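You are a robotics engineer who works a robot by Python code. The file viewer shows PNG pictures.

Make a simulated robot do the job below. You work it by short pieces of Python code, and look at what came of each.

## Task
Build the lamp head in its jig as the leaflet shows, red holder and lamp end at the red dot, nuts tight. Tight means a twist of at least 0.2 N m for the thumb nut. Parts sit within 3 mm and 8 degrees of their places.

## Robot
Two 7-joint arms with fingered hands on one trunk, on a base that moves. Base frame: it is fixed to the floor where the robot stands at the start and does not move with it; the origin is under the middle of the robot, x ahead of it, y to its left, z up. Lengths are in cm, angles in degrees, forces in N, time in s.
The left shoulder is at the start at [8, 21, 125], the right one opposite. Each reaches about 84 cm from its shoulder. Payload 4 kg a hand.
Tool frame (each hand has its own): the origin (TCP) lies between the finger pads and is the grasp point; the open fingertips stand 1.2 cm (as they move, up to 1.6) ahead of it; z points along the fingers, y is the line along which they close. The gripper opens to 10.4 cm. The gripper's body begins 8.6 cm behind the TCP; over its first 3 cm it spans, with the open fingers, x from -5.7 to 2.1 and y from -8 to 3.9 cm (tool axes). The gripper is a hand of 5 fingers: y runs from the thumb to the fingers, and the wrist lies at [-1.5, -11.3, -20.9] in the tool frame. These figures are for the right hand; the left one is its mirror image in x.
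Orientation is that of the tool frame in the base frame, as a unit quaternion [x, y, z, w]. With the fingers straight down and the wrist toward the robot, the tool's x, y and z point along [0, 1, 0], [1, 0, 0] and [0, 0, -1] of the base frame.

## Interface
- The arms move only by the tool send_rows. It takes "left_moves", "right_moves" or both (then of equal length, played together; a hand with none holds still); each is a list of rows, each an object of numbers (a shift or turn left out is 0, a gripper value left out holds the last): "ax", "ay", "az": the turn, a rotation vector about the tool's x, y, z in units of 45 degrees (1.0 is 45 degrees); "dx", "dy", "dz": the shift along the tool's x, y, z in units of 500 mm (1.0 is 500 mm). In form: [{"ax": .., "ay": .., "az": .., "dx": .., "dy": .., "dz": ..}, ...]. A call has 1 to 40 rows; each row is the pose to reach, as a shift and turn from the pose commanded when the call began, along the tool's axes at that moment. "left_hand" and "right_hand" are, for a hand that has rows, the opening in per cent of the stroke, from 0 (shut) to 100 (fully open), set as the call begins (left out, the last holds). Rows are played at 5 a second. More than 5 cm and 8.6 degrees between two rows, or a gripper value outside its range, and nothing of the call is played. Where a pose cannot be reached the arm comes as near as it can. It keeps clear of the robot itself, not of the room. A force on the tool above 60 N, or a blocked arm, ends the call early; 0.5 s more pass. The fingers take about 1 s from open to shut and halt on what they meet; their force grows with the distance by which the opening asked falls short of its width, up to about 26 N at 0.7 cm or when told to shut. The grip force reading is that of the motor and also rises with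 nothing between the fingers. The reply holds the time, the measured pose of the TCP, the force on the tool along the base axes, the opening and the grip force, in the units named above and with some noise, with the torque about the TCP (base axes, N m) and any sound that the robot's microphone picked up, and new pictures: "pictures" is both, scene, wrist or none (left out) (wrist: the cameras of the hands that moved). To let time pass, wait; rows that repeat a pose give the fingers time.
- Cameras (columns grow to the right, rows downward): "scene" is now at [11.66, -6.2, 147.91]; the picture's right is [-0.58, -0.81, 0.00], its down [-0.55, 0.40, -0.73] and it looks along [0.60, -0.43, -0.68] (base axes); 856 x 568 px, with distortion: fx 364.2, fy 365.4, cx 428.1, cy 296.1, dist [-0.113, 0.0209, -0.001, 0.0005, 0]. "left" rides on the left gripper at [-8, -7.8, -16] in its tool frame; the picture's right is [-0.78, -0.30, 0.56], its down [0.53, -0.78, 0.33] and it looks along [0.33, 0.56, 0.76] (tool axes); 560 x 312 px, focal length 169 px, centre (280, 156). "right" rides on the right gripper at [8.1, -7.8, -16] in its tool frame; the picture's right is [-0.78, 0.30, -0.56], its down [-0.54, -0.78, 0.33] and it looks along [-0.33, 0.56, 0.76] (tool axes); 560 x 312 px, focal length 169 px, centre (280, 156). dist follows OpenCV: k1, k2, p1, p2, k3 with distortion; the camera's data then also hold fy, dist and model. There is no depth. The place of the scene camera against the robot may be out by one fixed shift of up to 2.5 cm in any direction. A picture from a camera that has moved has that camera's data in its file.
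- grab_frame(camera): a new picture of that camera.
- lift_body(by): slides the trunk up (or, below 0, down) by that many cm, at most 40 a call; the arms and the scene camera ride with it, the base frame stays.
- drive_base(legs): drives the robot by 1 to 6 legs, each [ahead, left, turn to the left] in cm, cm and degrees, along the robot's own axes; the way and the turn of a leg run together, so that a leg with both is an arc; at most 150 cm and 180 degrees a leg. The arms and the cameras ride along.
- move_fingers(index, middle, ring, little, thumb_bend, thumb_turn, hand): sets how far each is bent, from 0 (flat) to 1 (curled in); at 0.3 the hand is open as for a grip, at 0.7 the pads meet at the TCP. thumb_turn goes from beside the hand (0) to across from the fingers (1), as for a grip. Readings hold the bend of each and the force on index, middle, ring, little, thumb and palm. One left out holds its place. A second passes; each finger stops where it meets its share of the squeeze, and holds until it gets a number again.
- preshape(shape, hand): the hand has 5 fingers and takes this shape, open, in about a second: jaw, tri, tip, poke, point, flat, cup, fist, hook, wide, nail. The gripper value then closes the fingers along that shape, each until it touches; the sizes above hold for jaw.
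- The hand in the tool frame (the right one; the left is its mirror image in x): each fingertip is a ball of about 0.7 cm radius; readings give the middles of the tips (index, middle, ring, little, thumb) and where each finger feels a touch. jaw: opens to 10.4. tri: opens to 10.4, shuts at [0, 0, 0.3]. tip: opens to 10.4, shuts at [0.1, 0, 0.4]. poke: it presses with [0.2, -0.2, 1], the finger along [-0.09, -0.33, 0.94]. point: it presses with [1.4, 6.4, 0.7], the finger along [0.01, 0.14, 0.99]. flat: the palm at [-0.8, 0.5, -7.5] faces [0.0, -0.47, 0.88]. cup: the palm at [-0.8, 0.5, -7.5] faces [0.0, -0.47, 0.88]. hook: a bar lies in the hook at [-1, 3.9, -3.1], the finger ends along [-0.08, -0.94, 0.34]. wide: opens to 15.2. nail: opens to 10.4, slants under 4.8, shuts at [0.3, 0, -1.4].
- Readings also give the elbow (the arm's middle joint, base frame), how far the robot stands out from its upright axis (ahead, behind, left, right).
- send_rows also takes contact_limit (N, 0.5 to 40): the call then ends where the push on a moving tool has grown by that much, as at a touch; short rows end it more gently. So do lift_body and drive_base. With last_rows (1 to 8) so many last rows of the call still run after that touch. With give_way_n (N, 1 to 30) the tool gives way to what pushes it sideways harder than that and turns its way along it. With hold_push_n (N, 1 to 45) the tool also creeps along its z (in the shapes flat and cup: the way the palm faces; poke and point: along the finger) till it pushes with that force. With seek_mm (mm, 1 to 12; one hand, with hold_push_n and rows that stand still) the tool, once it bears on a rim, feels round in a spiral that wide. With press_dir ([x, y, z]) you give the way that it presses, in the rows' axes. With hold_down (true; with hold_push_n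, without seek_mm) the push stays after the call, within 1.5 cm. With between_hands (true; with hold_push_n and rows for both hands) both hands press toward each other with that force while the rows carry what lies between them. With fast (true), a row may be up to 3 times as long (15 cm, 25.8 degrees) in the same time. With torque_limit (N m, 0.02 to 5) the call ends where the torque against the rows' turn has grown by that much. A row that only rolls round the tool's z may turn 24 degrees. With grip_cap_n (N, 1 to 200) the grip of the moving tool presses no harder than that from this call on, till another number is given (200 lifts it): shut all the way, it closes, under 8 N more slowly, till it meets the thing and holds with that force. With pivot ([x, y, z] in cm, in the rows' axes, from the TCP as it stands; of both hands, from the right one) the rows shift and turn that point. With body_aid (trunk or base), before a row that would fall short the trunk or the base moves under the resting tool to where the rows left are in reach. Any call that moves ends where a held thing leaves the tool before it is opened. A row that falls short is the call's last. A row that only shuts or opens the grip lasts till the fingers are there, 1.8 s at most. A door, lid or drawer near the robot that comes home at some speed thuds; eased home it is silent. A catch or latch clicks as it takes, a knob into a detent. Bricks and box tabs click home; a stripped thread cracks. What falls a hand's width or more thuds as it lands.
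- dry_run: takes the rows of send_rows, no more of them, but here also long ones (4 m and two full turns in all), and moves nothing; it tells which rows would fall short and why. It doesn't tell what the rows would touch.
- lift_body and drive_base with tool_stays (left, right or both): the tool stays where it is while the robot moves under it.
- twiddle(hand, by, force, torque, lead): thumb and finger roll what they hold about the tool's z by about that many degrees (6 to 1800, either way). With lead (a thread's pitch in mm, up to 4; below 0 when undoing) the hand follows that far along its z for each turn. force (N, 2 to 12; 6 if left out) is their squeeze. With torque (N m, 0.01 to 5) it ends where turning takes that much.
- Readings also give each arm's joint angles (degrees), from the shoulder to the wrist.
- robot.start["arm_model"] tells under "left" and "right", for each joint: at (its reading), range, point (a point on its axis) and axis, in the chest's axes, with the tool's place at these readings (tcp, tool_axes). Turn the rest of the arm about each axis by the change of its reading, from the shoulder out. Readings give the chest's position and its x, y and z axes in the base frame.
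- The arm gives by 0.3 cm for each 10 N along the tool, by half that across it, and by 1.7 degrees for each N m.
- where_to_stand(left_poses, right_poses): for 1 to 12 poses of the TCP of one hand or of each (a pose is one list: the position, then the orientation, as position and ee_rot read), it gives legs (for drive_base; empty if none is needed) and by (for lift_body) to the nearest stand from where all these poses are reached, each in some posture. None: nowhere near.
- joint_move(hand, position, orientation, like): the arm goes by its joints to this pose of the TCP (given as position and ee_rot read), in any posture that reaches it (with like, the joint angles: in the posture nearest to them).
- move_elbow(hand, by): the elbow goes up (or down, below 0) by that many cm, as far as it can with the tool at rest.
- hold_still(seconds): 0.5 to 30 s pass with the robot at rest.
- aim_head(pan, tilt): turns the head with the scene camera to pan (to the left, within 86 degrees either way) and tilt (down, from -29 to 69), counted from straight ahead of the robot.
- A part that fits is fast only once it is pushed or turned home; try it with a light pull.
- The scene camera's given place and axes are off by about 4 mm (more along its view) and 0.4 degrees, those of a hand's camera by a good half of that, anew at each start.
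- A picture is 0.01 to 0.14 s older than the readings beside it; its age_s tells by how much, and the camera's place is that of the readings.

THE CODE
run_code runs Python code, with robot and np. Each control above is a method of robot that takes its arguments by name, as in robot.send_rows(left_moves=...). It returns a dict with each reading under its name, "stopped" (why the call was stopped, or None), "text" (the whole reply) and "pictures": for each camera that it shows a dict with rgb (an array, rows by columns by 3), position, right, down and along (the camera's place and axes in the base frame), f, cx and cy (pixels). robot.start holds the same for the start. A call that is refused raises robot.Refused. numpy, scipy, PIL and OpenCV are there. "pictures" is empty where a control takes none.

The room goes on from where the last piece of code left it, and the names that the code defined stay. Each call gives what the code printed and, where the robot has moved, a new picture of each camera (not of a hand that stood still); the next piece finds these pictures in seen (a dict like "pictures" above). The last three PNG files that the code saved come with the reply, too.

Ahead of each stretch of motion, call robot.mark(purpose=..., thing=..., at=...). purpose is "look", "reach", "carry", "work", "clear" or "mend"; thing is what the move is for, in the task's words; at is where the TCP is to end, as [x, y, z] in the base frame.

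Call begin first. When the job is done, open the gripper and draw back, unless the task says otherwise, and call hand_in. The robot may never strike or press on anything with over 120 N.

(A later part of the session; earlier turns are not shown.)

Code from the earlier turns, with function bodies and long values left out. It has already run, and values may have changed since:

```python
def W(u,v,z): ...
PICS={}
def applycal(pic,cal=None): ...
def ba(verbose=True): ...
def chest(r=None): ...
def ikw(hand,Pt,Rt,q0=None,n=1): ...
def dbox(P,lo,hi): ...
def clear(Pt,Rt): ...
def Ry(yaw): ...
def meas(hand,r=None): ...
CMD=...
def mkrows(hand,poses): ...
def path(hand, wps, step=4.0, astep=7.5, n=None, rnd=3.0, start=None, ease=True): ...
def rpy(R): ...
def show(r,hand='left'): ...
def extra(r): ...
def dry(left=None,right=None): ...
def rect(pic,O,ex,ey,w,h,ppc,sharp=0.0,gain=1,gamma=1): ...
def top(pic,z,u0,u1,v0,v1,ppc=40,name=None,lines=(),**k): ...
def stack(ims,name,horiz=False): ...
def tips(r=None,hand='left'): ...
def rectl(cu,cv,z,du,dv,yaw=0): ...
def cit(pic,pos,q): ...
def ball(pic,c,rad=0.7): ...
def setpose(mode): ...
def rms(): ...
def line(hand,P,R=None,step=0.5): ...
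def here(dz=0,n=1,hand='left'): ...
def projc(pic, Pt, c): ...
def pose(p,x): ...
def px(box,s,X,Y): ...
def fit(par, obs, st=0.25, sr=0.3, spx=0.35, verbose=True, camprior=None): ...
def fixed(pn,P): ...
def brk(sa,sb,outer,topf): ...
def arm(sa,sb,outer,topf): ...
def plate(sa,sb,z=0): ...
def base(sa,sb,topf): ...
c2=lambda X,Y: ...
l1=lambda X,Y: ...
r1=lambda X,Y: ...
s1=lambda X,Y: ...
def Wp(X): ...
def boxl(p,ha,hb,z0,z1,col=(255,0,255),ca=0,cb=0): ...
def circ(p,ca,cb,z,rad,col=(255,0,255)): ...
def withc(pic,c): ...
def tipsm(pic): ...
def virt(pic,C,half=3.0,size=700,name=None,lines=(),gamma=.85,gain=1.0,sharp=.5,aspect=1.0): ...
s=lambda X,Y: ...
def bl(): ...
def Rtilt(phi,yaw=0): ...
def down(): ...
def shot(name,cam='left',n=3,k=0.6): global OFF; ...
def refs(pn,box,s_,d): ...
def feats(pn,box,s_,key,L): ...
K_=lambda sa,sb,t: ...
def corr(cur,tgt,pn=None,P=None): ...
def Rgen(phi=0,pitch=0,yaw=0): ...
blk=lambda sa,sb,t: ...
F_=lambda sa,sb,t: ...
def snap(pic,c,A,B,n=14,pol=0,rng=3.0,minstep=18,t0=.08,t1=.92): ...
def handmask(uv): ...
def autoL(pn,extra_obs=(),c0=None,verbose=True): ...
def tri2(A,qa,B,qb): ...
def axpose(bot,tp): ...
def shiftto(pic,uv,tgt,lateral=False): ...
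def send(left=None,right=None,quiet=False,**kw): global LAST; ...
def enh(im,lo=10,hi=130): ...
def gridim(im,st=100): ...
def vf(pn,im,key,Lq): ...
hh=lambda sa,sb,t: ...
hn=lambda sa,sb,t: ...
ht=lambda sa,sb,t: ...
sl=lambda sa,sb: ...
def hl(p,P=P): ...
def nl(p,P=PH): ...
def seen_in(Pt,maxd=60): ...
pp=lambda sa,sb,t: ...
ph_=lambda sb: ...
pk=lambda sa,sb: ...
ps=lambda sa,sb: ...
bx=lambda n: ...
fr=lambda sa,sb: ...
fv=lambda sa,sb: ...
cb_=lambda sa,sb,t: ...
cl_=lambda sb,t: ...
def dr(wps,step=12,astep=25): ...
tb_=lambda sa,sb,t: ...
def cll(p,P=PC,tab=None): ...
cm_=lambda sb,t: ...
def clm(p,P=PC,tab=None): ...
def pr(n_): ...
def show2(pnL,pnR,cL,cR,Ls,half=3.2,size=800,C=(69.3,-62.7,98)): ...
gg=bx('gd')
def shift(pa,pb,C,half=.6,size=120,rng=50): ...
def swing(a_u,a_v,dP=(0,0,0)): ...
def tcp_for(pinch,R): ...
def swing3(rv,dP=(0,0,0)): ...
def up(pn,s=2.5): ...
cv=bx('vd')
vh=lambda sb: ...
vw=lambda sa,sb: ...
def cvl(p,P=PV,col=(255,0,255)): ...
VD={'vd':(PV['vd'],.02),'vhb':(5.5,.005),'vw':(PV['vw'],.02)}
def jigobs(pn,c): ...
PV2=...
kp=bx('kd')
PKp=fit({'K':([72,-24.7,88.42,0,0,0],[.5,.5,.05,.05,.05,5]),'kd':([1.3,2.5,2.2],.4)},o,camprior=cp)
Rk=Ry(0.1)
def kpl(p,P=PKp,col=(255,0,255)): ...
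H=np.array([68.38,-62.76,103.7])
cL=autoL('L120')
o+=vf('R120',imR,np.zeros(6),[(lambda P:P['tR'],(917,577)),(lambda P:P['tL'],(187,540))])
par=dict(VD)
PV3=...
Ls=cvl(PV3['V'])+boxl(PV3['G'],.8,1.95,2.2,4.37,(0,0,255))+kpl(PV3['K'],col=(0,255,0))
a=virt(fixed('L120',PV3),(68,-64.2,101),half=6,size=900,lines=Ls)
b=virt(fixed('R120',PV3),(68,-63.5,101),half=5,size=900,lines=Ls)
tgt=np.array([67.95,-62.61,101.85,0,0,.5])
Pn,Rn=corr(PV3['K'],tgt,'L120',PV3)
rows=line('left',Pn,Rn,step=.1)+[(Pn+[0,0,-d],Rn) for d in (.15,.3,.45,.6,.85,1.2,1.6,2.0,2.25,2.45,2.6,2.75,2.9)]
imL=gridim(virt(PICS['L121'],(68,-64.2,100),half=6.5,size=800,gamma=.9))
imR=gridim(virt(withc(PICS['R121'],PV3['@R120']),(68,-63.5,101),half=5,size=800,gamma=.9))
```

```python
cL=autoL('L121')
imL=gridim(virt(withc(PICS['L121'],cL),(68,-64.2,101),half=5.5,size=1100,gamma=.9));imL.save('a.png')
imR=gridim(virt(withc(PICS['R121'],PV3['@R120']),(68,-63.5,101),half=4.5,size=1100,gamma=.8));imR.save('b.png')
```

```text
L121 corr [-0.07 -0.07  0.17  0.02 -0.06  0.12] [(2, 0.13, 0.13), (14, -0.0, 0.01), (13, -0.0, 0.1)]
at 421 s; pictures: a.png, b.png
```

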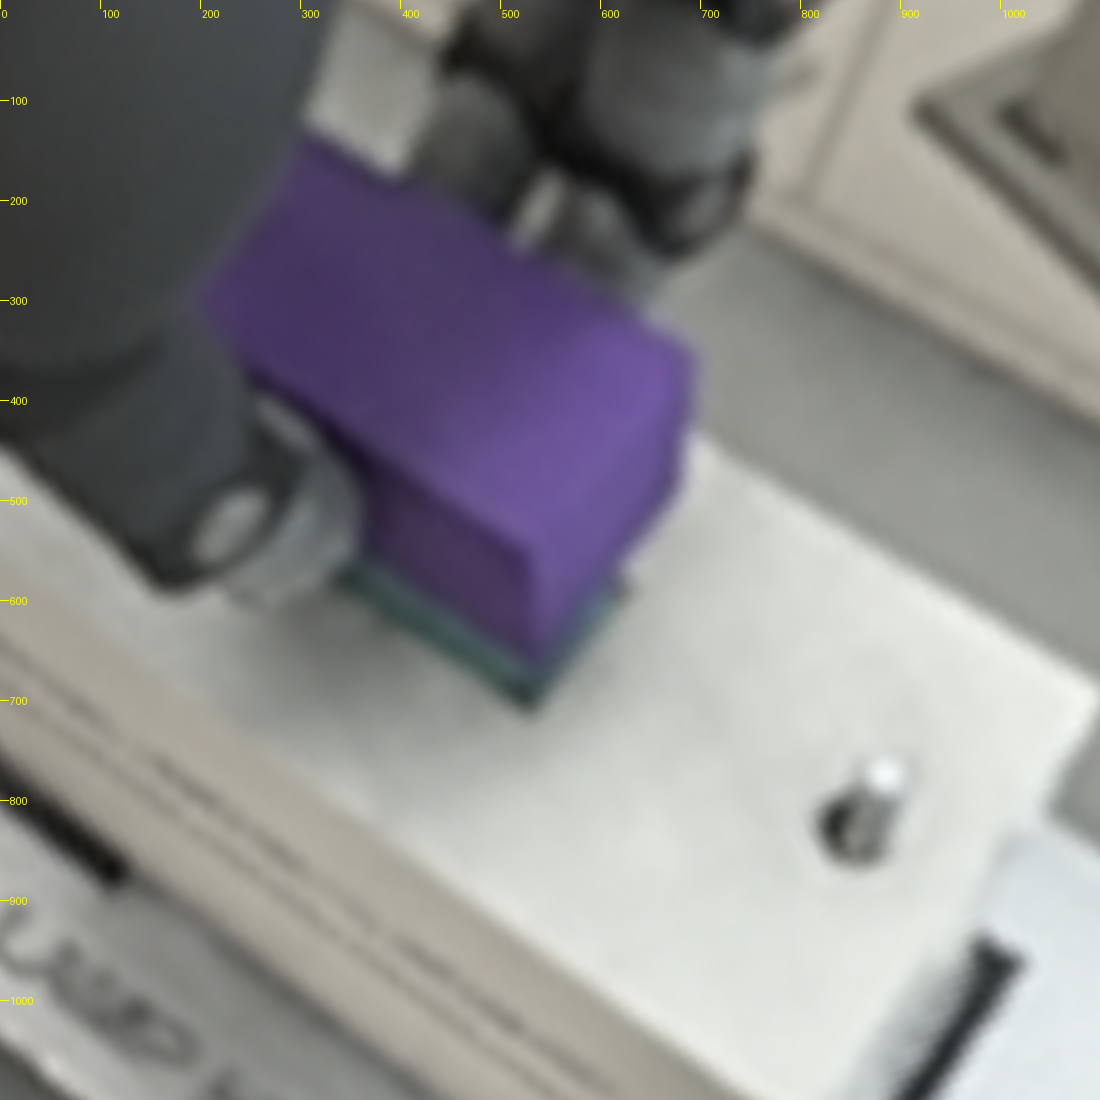

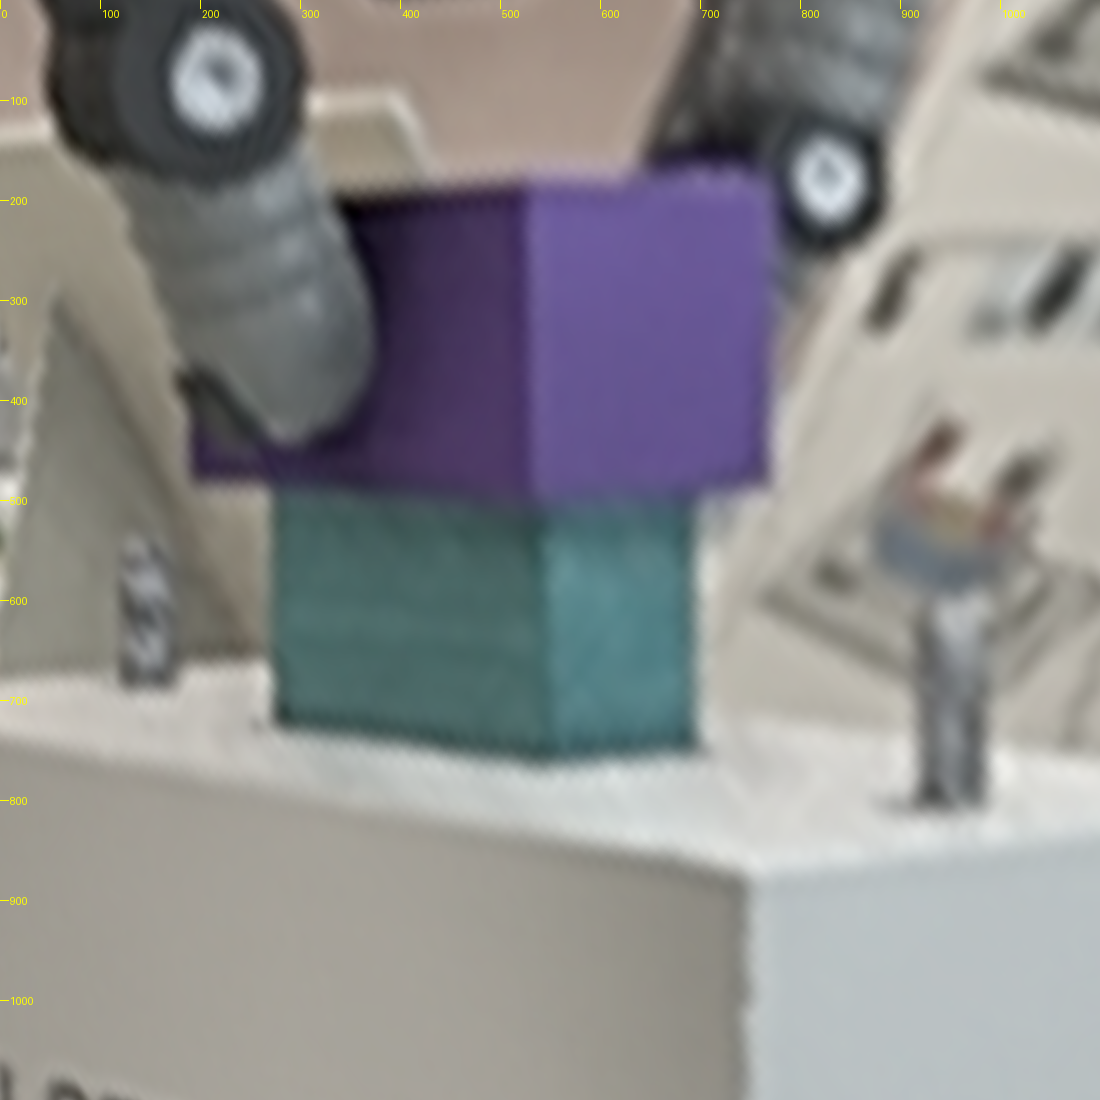

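```python
o=[]
o+=vf('L121',imL,'K',[(kp(1,-1,1),(699,353)),(kp(-1,-1,1),(531,546)),(kp(-1,-1,0),(537,667)),(kp(1,-1,0),(684,488)),((kp(1,-1,1),kp(1,1,1)),[(350,150),(520,255)]),((kp(-1,-1,1),kp(-1,1,1)),[(270,375),(420,472)]),((kp(-1,-1,0),kp(-1,1,0)),[(400,578)])])
o+=vf('L121',imL,'V',[((cv(-1,-1,1),cv(-1,1,1)),[(100,640),(500,935)]),((cv(1,-1,1),cv(1,1,1)),[(800,497),(1050,660)]),(vw(-1,-1),(528,719)),(vh(-1),(853,828))])
o+=vf('L121',imL,np.zeros(6),[(lambda P:P['tR'],(886,775))])
o+=jigobs('L121',cL)
o+=vf('R121',imR,'K',[(kp(-1,1,0),(191,480)),(kp(-1,-1,0),(540,505)),(kp(1,-1,0),(771,488)),(kp(-1,-1,1),(528,185)),(kp(1,-1,1),(773,175))])
o+=vf('R121',imR,'G',[((gg(1,-1,1),gg(1,-1,0)),[(694,540),(695,730)]),((gg(-1,1,1),gg(-1,1,0)),[(272,510),(273,700)]),((gg(-1,-1,1),gg(-1,-1,0)),[(548,540),(548,730)])])
o+=vf('R121',imR,'V',[(cv(-1,-1,1),(748,882)),((cv(-1,-1,1),cv(-1,1,1)),[(100,755),(400,812)]),((cv(-1,-1,1),cv(1,-1,1)),[(1050,842)]),((cv(-1,-1,1),cv(-1,-1,0)),[(749,1050)])])
o+=vf('R121',imR,np.zeros(6),[(lambda P:P['tR'],(952,592)),(lambda P:P['tL'],(146,538))])
par.update({'V':(PV3['V'],[.03,.03,.03,.1,.1,.2]),'G':(PV3['G'],[.07,.07,.04,.4,.6,.6]),'K':([68,-62.7,101.5,0,0,0],[.5,.5,.5,3,3,3])})
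PV4=fit(par,o,camprior={'L121':(np.array([0,0,0,.05,-.05,.1]),np.array([.2,.2,.2,.2,.2,.25])),'R121':(PV3['@R120'],np.array([.06]*3+[.08]*3))})
print('guide top',pose(PV4['G'],[0,0,4.37]))
```

```text
vd [2.89 6.76 8.27] +- [0.02 0.02 0.02]
vhb 5.5 +- 0.0
vw [0.94 2.13] +- [0.02 0.02]
kd [1.21 2.42 2.39] +- [0.01 0.01 0.01]
gd [0.78 1.94 4.37] +- [0.01 0.01 0.01]
V [ 67.97 -62.55  91.01   0.07  -0.06   0.28] +- [0.03 0.03 0.03 0.09 0.1  0.17]
G [ 67.95 -62.59  97.1   -0.28   0.06   0.34] +- [0.05 0.06 0.04 0.39 0.52 0.45]
K [ 67.86 -62.63 101.52  -0.06  -1.03   0.55] +- [0.04 0.04 0.04 0.48 0.54 0.4 ]
tR [ 68.01 -68.2  100.91] +- [0.04 0.04 0.04]
tL [ 67.98 -57.2  100.83] +- [0.04 0.05 0.05]
@L121 [-0.   -0.05  0.1  -0.01  0.06  0.08] +- [0.08 0.07 0.08 0.14 0.15 0.13]
@R121 [ 0.03  0.14 -0.05 -0.25 -0.26 -0.17] +- [0.05 0.05 0.04 0.07 0.08 0.07]
res [('L121', 0.2), ('L121', 0.1), ('L121', 0.1), ('L121', 0.1), ('L121', 0.3), ('L121', 0.3), ('L121', 0.0), ('L121', 0.7), ('L121', 0.4), ('L121', 0.1), ('L121', 0.2), ('L121', 0.1), ('L121', 0.1), ('L121', 0.1), ('R121', 0.1), ('R121', 0.3), ('R121', 0.2), ('R121', 0.3), ('R121', 0.5), ('R121', 0.3), ('R121', 0.1), ('R121', 0.1), ('R121', 0.2), ('R121', 0.3), ('R121', 0.2), ('R121', 0.2), ('R121', 0.1), ('R121', 0.1)]
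guide top [ 67.95 -62.57 101.47]
at 421 s; pictures: none, as the robot has not moved
```

```python
P0,R0c=CMD['left'];Pn=P0+[.11,.05,0]
rows=[(P0+[0.02,0,.15],R0c),(Pn+[0,0,.15],R0c)]+[(Pn+[0,0,-d],R0c) for d in (-.05,.1,.25,.45,.75,1.1,1.5,1.8,2.0,2.15,2.3,2.45)]
r=send(left=rows,contact_limit=3.0)
print(CMD['left'][0]-Pn)
shot('L122','left',6,k=1);shot('R122','right',10)
imL=gridim(virt(PICS['L122'],(68,-64.2,100),half=6.5,size=800,gamma=.9))
imR=gridim(virt(withc(PICS['R122'],PV3['@R120']),(68,-63.5,101),half=5,size=800,gamma=.9));stack([imL,imR],'a.png',True)
```

```text
left t 424.6 stop: stopped in row 14 (left hand): the force on the tool changed by as much as was asked; the commanded pose now lies on the row's line, as far along as the tool got | P [ 68.08 -62.74 101.02] rot [-0.36 -0.31 -2.16] dCmd [-0.24 -0.01 -0.11] F [ 0.07 -0.19 -0.8 ] Tq [ 0.   -0.01  0.01] w 2.04 gf 9.6 ff [4.3, 5.8, 0.0, 0.1, 9.8, 0.0]
   > left_touch: [[-0.93, 1.17, 0.29], [0.75, 1.07, 0.48], -, -, [0.01, -1.4, 0.31]]
   > left joints allow a turn about the tool's z of: [130.0, -50.0]
   > stopped in row 14 (left hand): the force on the tool changed by as much as was asked; the commanded pose now lies on the row's line, as far along as the tool got
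[ 0.    0.   -2.12]
L122 cmd [ 68.33 -62.73 101.13] reading-cmd [-0.24 -0.01 -0.11] cam-cmd [-0.29 -0.06 -0.06] OFF [-0.27 -0.04 -0.08]
at 425 s; pictures: scene, left, a.png
```

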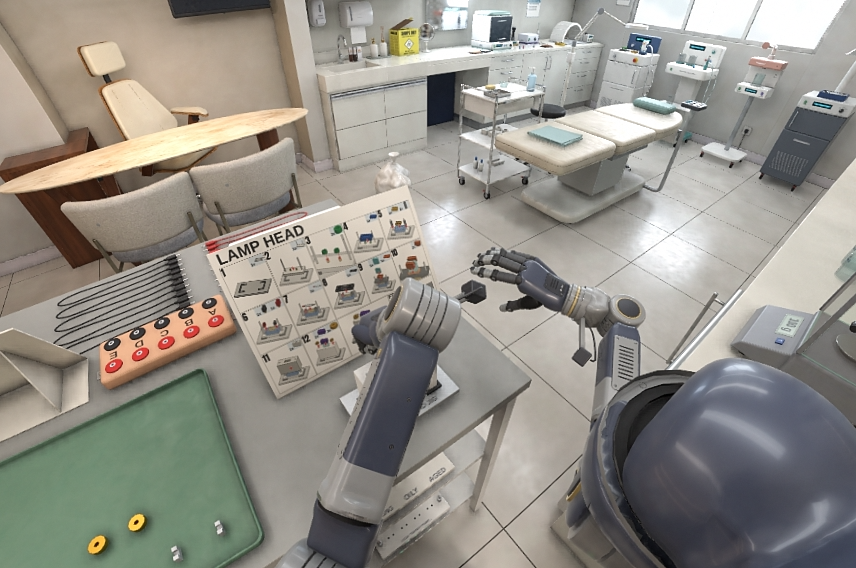

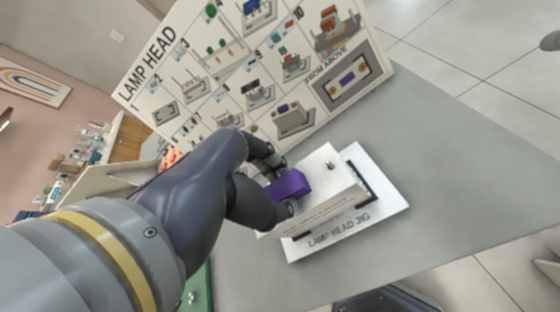

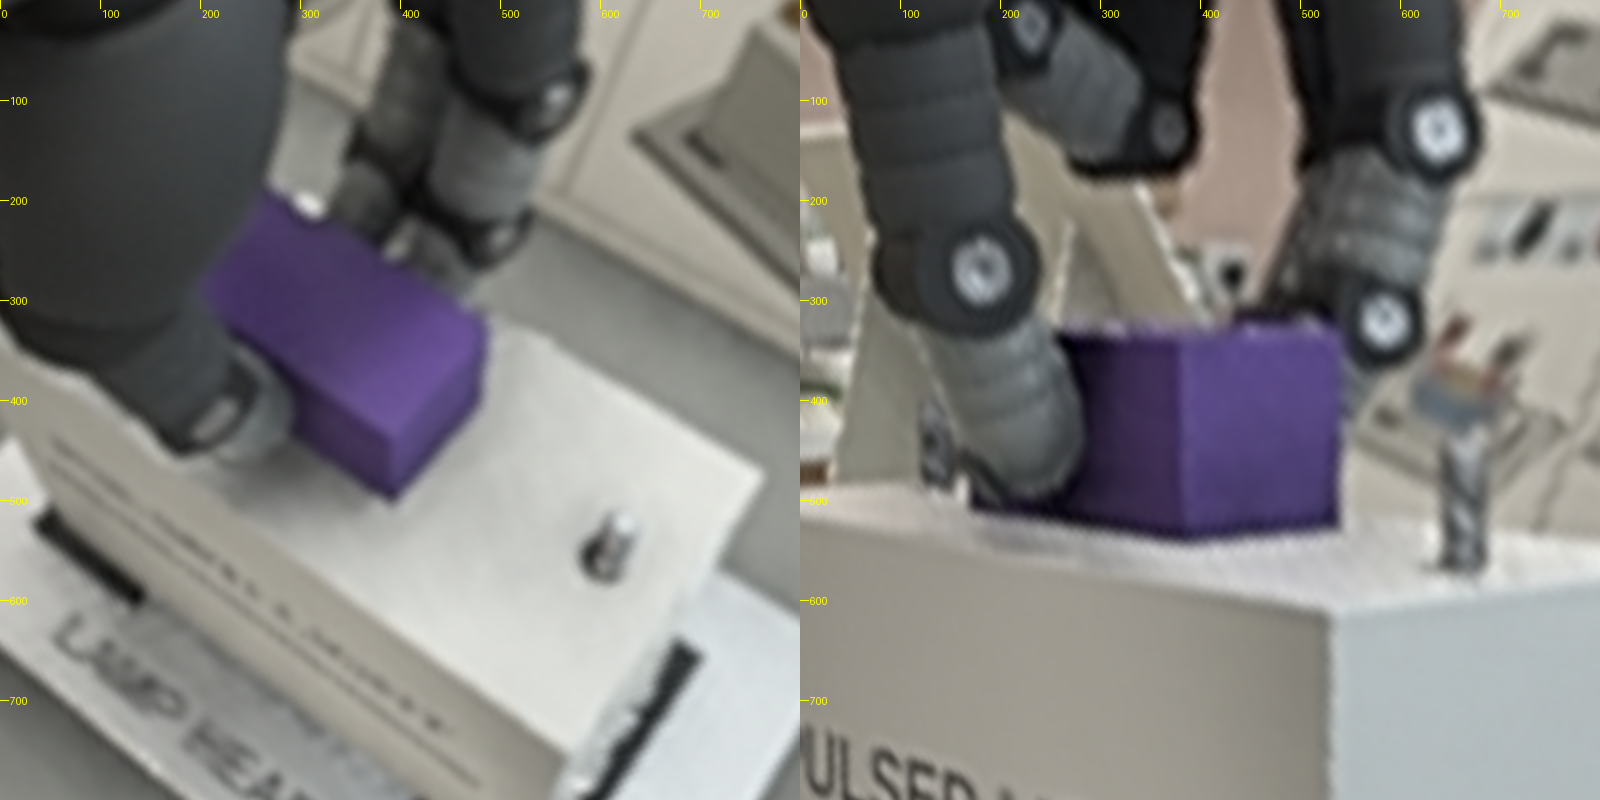

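```python
imsN={}
for pn in ['L20','L25','L78','L14','L35','L118']:
    imsN[pn]=gridim(virt(PICS[pn],(71.85,-9.3,89),half=2.5,size=600,gamma=.9,sharp=.8))
stack([imsN[k] for k in ['L20','L25','L78']],'a.png',True);stack([imsN[k] for k in ['L14','L35','L118']],'b.png',True)
imsM={}
for pn in ['L14','L78','L35','L38']:
    imsM[pn]=gridim(virt(PICS[pn],(71.85,-15.3,89),half=2.5,size=500,gamma=.9,sharp=.8))
stack(list(imsM.values()),'c.png',True)
```

```text
at 425 s; pictures: a.png, b.png, c.png
```

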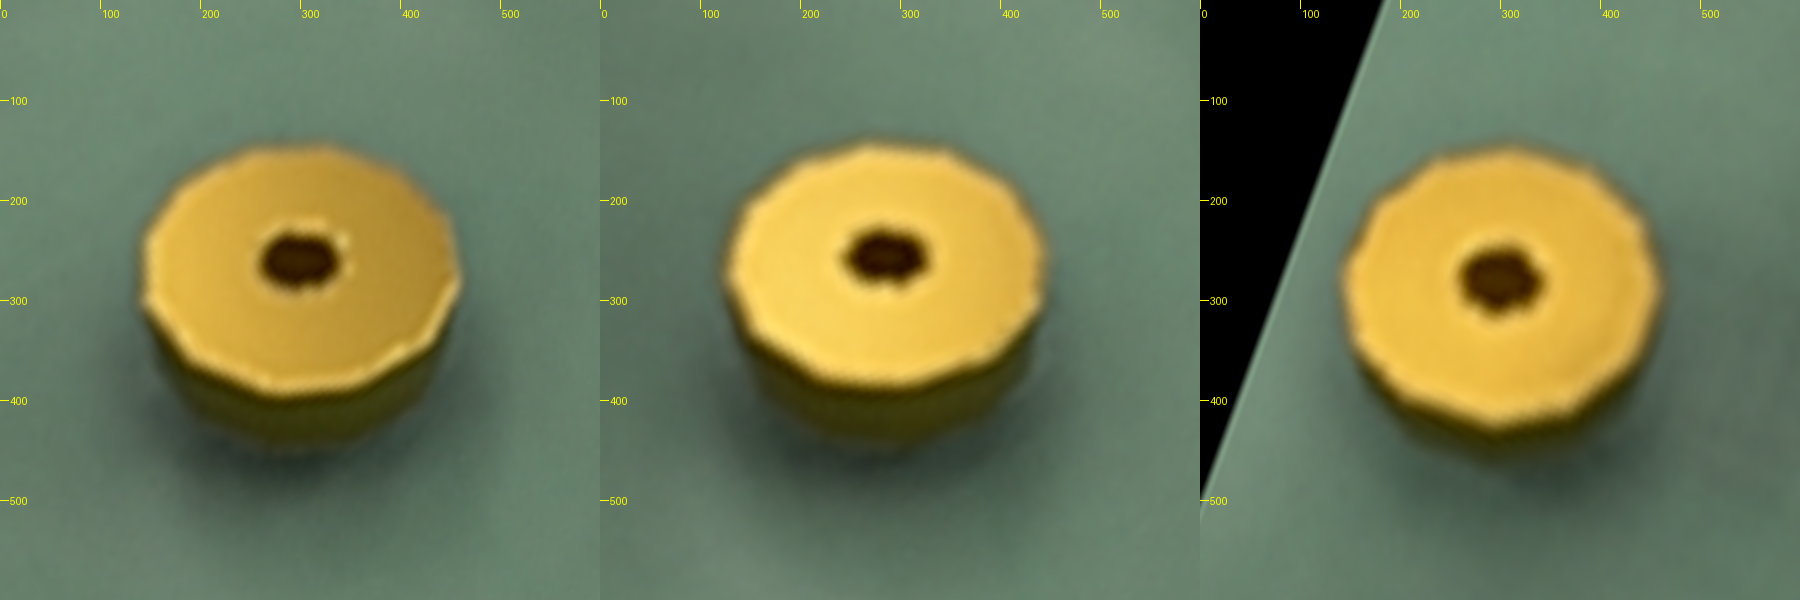

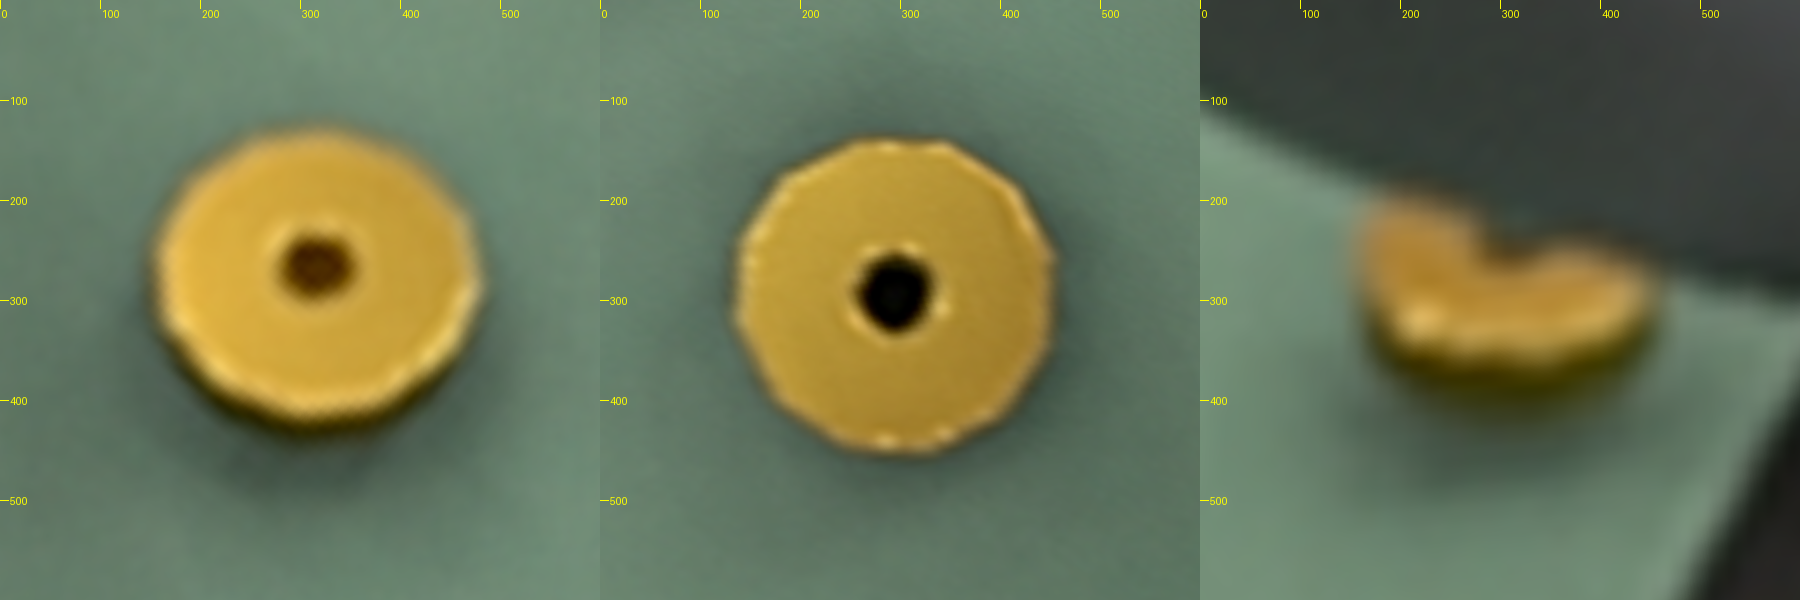

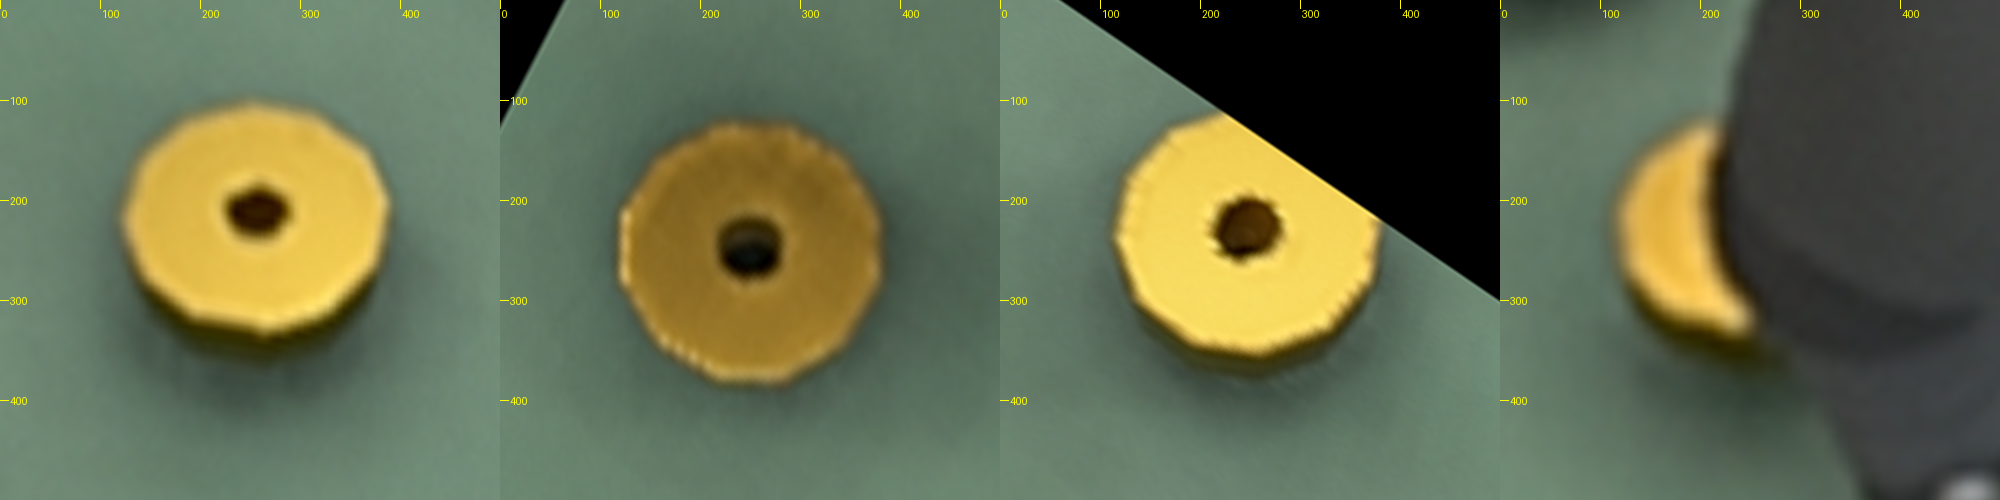

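```python
Z6=np.zeros(6);o=[]
for pn,q in {'L20':(299,261),'L25':(286,256),'L78':(299,281),'L14':(316,267),'L35':(294,294)}.items(): o+=vf(pn,imsN[pn],Z6,[(lambda P:P['A'],q)])
for pn,q in {'L14':(257,212),'L78':(250,247),'L35':(247,228)}.items(): o+=vf(pn,imsM[pn],Z6,[(lambda P:P['B'],q)])
cp={k:(np.zeros(6),np.array([.13]*3+[.2]*3)) for k in imsN}
PN=fit({'A':([71.85,-9.3,89.4],.5),'B':([71.85,-15.3,89.4],.5)},o,camprior=cp)
def nutl(p,r=1.32,h=1.0,col=(255,0,255),a0=15):
    L=[]
    for z in (0,h): L.append((Wp([pose(p,[r*np.cos(t),r*np.sin(t),z]) for t in np.radians(a0+30*np.arange(13))]),col))
    return L+[circ(p,0,0,h,.34)]
ims=[]
for pn in ['L20','L25']:
    ims.append(virt(fixed(pn,PN),(71.85,-9.3,89),half=2.2,size=600,gamma=.55,sharp=.8,lines=nutl(np.r_[PN['A'][:2],88.42,0,0,0],h=PN['A'][2]-88.42)))
ims.append(top(fixed('L35',PN),PN['A'][2],69.9,73.9,-11.3,-7.3,150));ims.append(top(fixed('L78',PN),PN['B'][2],69.9,73.9,-17.3,-13.3,150))
stack(ims[:2],'a.png',True);stack(ims[2:],'b.png',True)
L=seen_in((68,-68.2,100),13);print([(k,d) for k,d,q,p_ in L])
ims=[gridim(virt(PICS[k],(68,-68.2,99.6),half=1.8,size=800,aspect=.35,sharp=.8)) for k,d,q,p_ in sorted(L,key=lambda x:x[1])[:6]]
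if ims: stack(ims,'c.png',True)
```

```text
A [71.86 -9.32 89.48] +- [0.08 0.07 0.14]
B [ 71.87 -15.31  89.5 ] +- [0.08 0.07 0.15]
@L14 [-0.02  0.09 -0.04  0.05  0.03  0.04] +- [0.09 0.08 0.09 0.19 0.19 0.19]
@L20 [-0.   -0.03 -0.01 -0.01  0.   -0.01] +- [0.1  0.07 0.11 0.2  0.19 0.2 ]
@L25 [ 0.02 -0.12 -0.02 -0.05 -0.   -0.04] +- [0.1  0.08 0.11 0.2  0.19 0.2 ]
@L35 [-0.01  0.02  0.    0.01  0.01  0.01] +- [0.09 0.08 0.1  0.19 0.19 0.18]
@L78 [ 0.01  0.04  0.05  0.04 -0.   -0.03] +- [0.09 0.09 0.11 0.19 0.19 0.18]
res [('L20', 0.0), ('L25', 0.0), ('L78', 0.1), ('L14', 0.0), ('L35', 0.0), ('L14', 0.0), ('L78', 0.0), ('L35', 0.0)]
[('L8', 12), ('L9', 11), ('L10', 11), ('L17', 12), ('L18', 11), ('L26', 10), ('L27', 10), ('L28', 10), ('L32', 12), ('L33', 12), ('L63', 12), ('L64', 12), ('L65', 11)]
at 425 s; pictures: a.png, b.png, c.png
```

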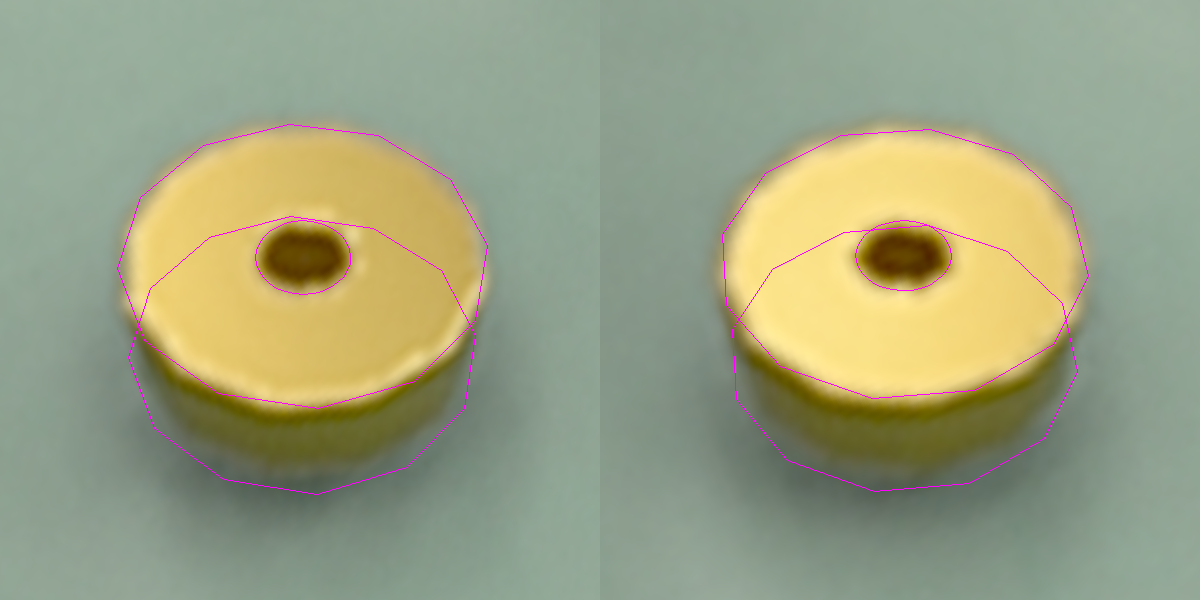

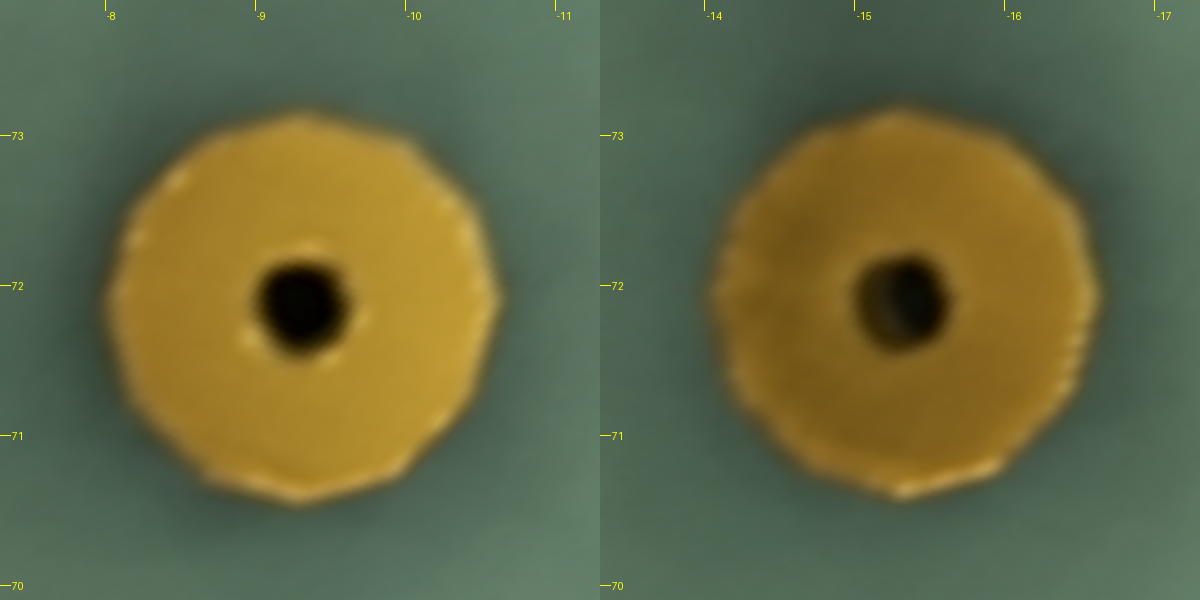

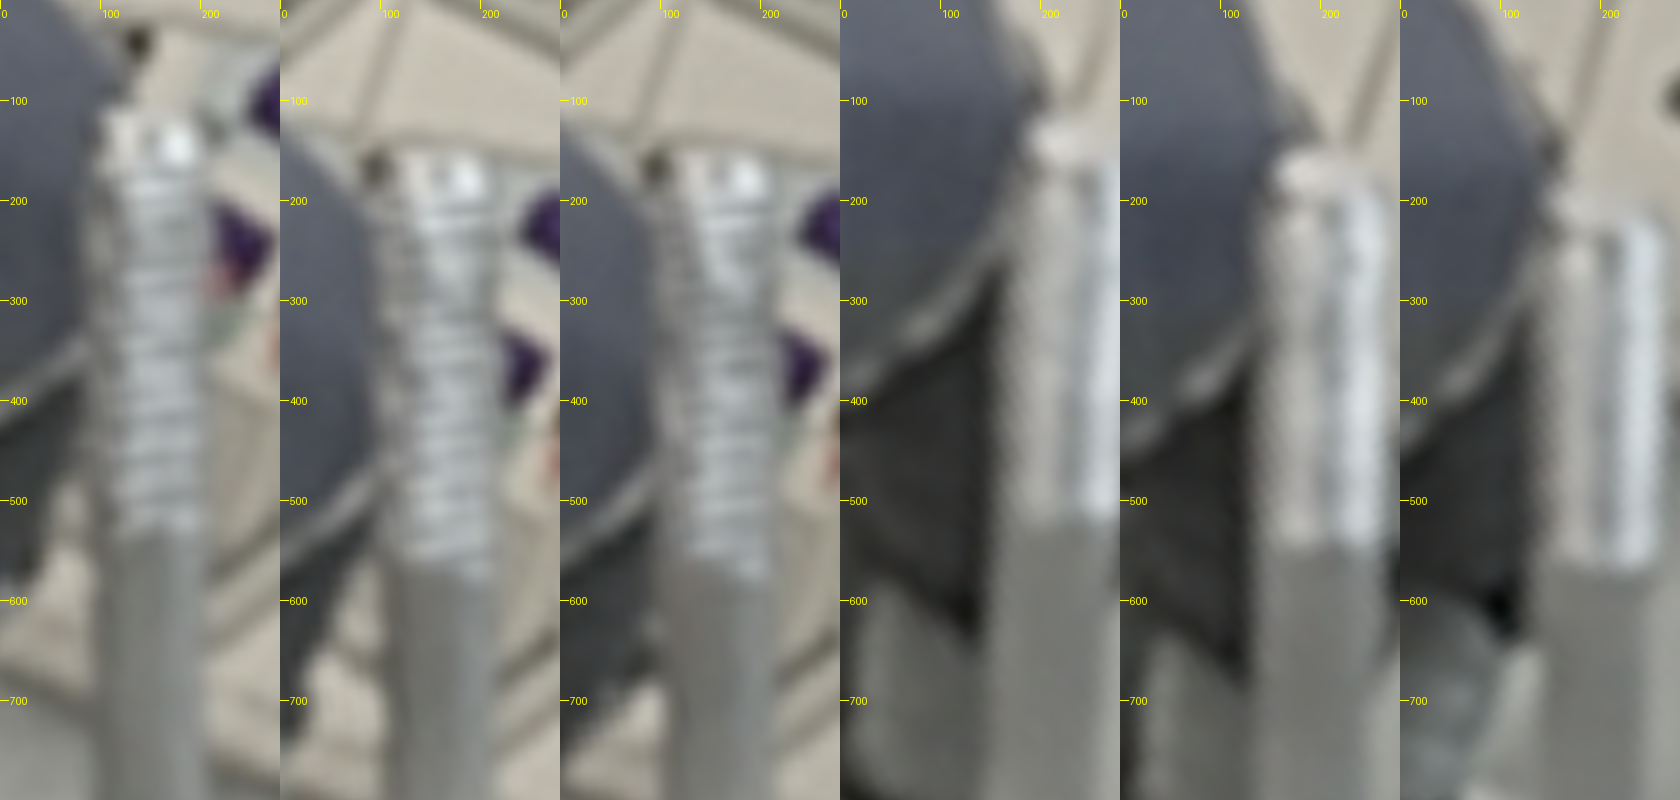

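```python
P0,R0c=CMD['left']
robot.mark(purpose='clear',thing='cap',at=[float(x) for x in W(P0[0],P0[1]+1,105)])
RN=Ry(-15);H=np.array([72.25,-15.1,92.5])
rows=here(0,2)+here(.5)+path('left',[((68.4,-62.3,105),None),((69,-50,105.5),Ry(-5)),((72,-20,97),RN),(H,RN)],step=4,rnd=2,start=(P0+[0,0,.5],R0c))
print(len(rows),robot.dry_run(left_moves=mkrows('left',rows))['text'][:60])
r=send(left=rows[:6],left_hand=44)
robot.mark(purpose='reach',thing='thumb nut',at=[float(x) for x in W(72.2,-15.1,87.7)])
r=send(left=rows[6:])
LAST=robot.preshape(shape='nail',hand='left')
r=send(left=path('left',[((72.25,-15.1,89.4),RN)],step=1.0),left_hand=36)
shot('L123','left',8,k=.8);shot('R123','right',8)
p_=PICS['L123'];tp=tipsm(p_);print(tp[[0,4]],r['left_fingertips'])
NB=np.array([71.87,-15.31,88.42,0,0,0])
imL=gridim(virt(p_,(71.9,-15.3,89.8),half=4,size=800,lines=nutl(NB,h=1.06,a0=0)+[ball(p_,W(*tp[0])),ball(p_,W(*tp[4]))]));imL.save('a.png')
imR=gridim(virt(withc(PICS['R123'],PV3['@R120']),(68,-63.5,100),half=6,size=1000,gamma=.9));imR.save('b.png')
```

```text
18 every row is in reach
left fingertips at the last pose, as n
left t 427.3 stop: None | P [ 68.5  -55.19 105.22] rot [-0.25  0.04 -3.71] dCmd [-0.24  0.16 -0.06] F [ 0.67 -0.08 -0.5 ] Tq [-0.01 -0.03 -0.01] w 4.56 gf 0.1 ff [0.0, 0.1, 0.1, 0.0, 0.0, 0.1]
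   > left joints allow a turn about the tool's z of: [160.0, -80.0]
   > heard: snap
left t 430.1 stop: None | P [ 71.86 -15.14  92.22] rot [ -0.48  -0.08 -14.86] dCmd [-0.39 -0.04 -0.28] F [0.17 0.7  0.2 ] Tq [-0.01  0.07  0.01] w 4.56 gf 0.1 ff [0.0, 0.0, 0.0, 0.0, 0.0, 0.0]
   > left joints allow a turn about the tool's z of: [180.0, -210.0]
left t 432.5 stop: None | P [ 71.99 -15.06  89.28] rot [ -0.39  -0.15 -14.86] dCmd [-0.26  0.04 -0.12] F [ 0.07 -0.5  -0.2 ] Tq [-0.02  0.02 -0.02] w 4.22 gf 1.4 ff [0.0, 0.1, 0.0, 0.0, 0.0, 0.1]
   > left joints allow a turn about the tool's z of: [180.0, -210.0]
L123 cmd [ 72.25 -15.1   89.4 ] reading-cmd [-0.26  0.04 -0.12] cam-cmd [-0.28  0.06 -0.25] OFF [-0.27  0.03 -0.17]
[[ 74.58 -15.86  90.63]
 [ 69.27 -14.43  90.73]] [[-0.11, 2.72, -1.38], [0.87, -0.43, -4.79], [2.49, -0.7, -5.59], [3.54, -0.79, -6.18], [-0.08, -2.78, -1.51]]
at 433 s; pictures: scene, left, a.png, b.png
```

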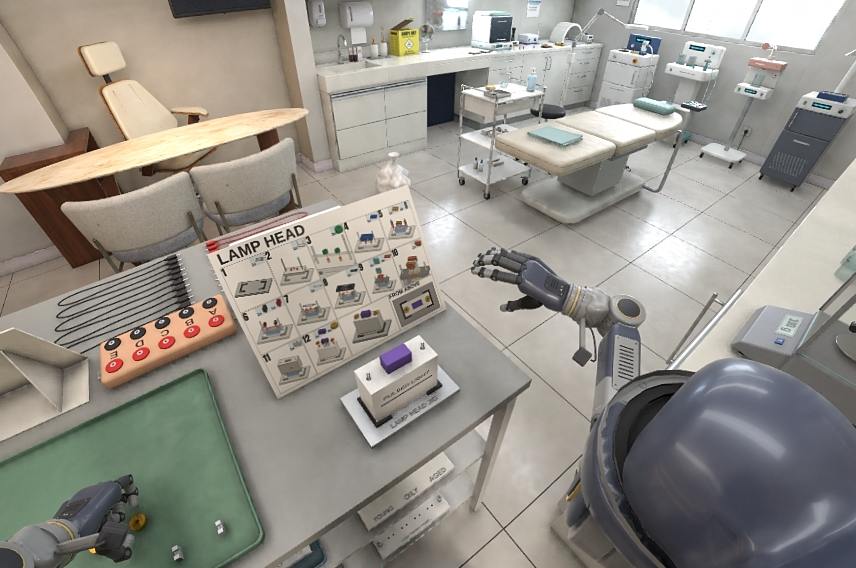

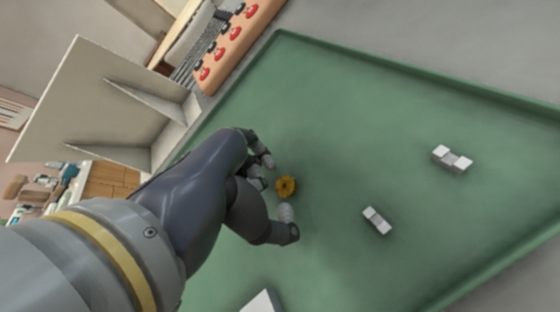

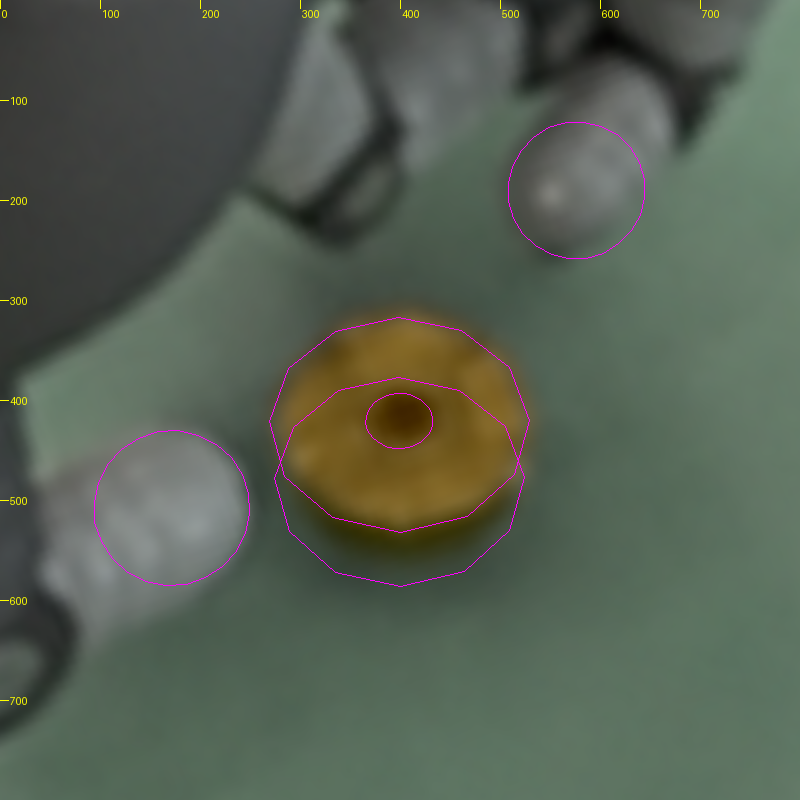

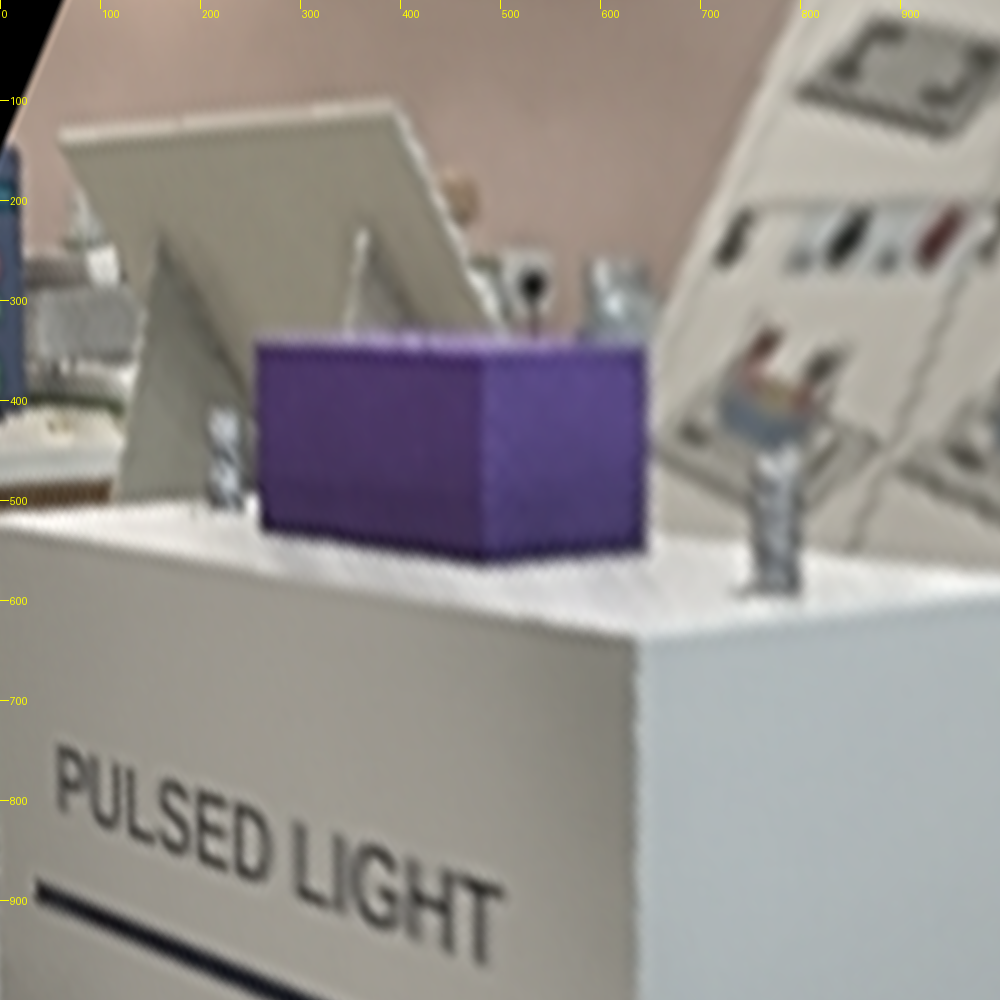

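```python
G=np.array([72.28,-15.17,88.1])
r=send(left=line('left',G,RN,step=.5),contact_limit=4)
r=send(left=here(0,4),hold_push_n=3)
r=send(left=here(0,5),left_hand=0,grip_cap_n=6,hold_push_n=3)
zt=CMD['left'][0][2]
robot.mark(purpose='carry',thing='thumb nut',at=[float(x) for x in W(68,-68.2,100)])
r=send(left=here(.6)+here(1.4)+here(2.2)+here(2.6))
shot('L124','left',8,k=.8)
p_=PICS['L124'];tp=tipsm(p_);print(tp[[0,4]],r['left_fingertips'])
imL=gridim(virt(p_,(71.9,-15.3,91.5),half=4,size=800,gamma=.7,lines=nutl(NB+[0,0,2.5,0,0,0],h=1.06,a0=0)));imL.save('a.png')
```

```text
left t 433.6 stop: None | P [ 72.14 -15.14  87.86] rot [ -0.39  -0.15 -14.86] dCmd [-0.14  0.03 -0.24] F [ 0.4  -0.81  0.9 ] Tq [0.02 0.03 0.  ] w 3.85 gf 0.1 ff [0.1, 0.1, 0.0, 0.0, 0.0, 0.0]
   > left joints allow a turn about the tool's z of: [180.0, -210.0]
left t 434.6 stop: None | P [ 72.01 -15.06  87.7 ] rot [ -0.36  -0.31 -14.61] dCmd [-0.27  0.11 -0.17] F [ 0.56 -0.97  2.5 ] Tq [-0.06 -0.06 -0.01] w 3.94 gf 0.1 ff [2.2, 0.0, 0.1, 0.1, 0.0, 0.1]
   > left_mean force: [0.36, -0.14, 1.93]
   > left_touch: [[-0.45, 2.27, -0.81], -, -, -, -]
   > right_mean force: [0.1, 0.02, -0.08]
   > left joints allow a turn about the tool's z of: [180.0, -210.0]
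left t 436.5 stop: None | P [ 71.98 -15.07  87.69] rot [ -0.29  -0.22 -14.76] dCmd [-0.3   0.1  -0.17] F [0.41 1.53 3.8 ] Tq [-0.02 -0.03  0.02] w 1.91 gf 5.9 ff [9.3, 0.0, 0.1, 0.0, 8.2, 0.1]
   > left_mean force: [0.11, 0.37, 2.74]
   > left_touch: [[-0.28, 1.2, -1.2], -, -, -, [-0.33, -1.27, -1.4]]
   > right_mean force: [-0.16, -0.02, -0.06]
   > left joints allow a turn about the tool's z of: [180.0, -210.0]
left t 437.7 stop: None | P [ 71.98 -15.23  90.08] rot [ -0.23  -0.12 -14.76] dCmd [-0.3  -0.06 -0.38] F [ 0.73 -0.27 -0.9 ] Tq [-0.   -0.02  0.  ] w 1.82 gf 6.1 ff [6.3, 0.0, 0.1, 0.0, 6.3, 0.0]
   > left_touch: [[-0.28, 1.18, -1.24], -, -, -, [-0.28, -1.18, -1.56]]
   > left joints allow a turn about the tool's z of: [180.0, -210.0]
L124 cmd [ 72.28 -15.17  90.46] reading-cmd [-0.3  -0.06 -0.38] cam-cmd [-0.43 -0.02 -0.35] OFF [-0.35 -0.02 -0.32]
[[ 73.46 -15.85  91.44]
 [ 70.09 -15.05  91.6 ]] [[-0.25, 1.65, -1.3], [0.76, -0.31, -5.74], [2.5, -0.44, -6.59], [3.71, -0.54, -7.1], [-0.34, -1.81, -1.47]]
at 438 s; pictures: scene, left, a.png
```

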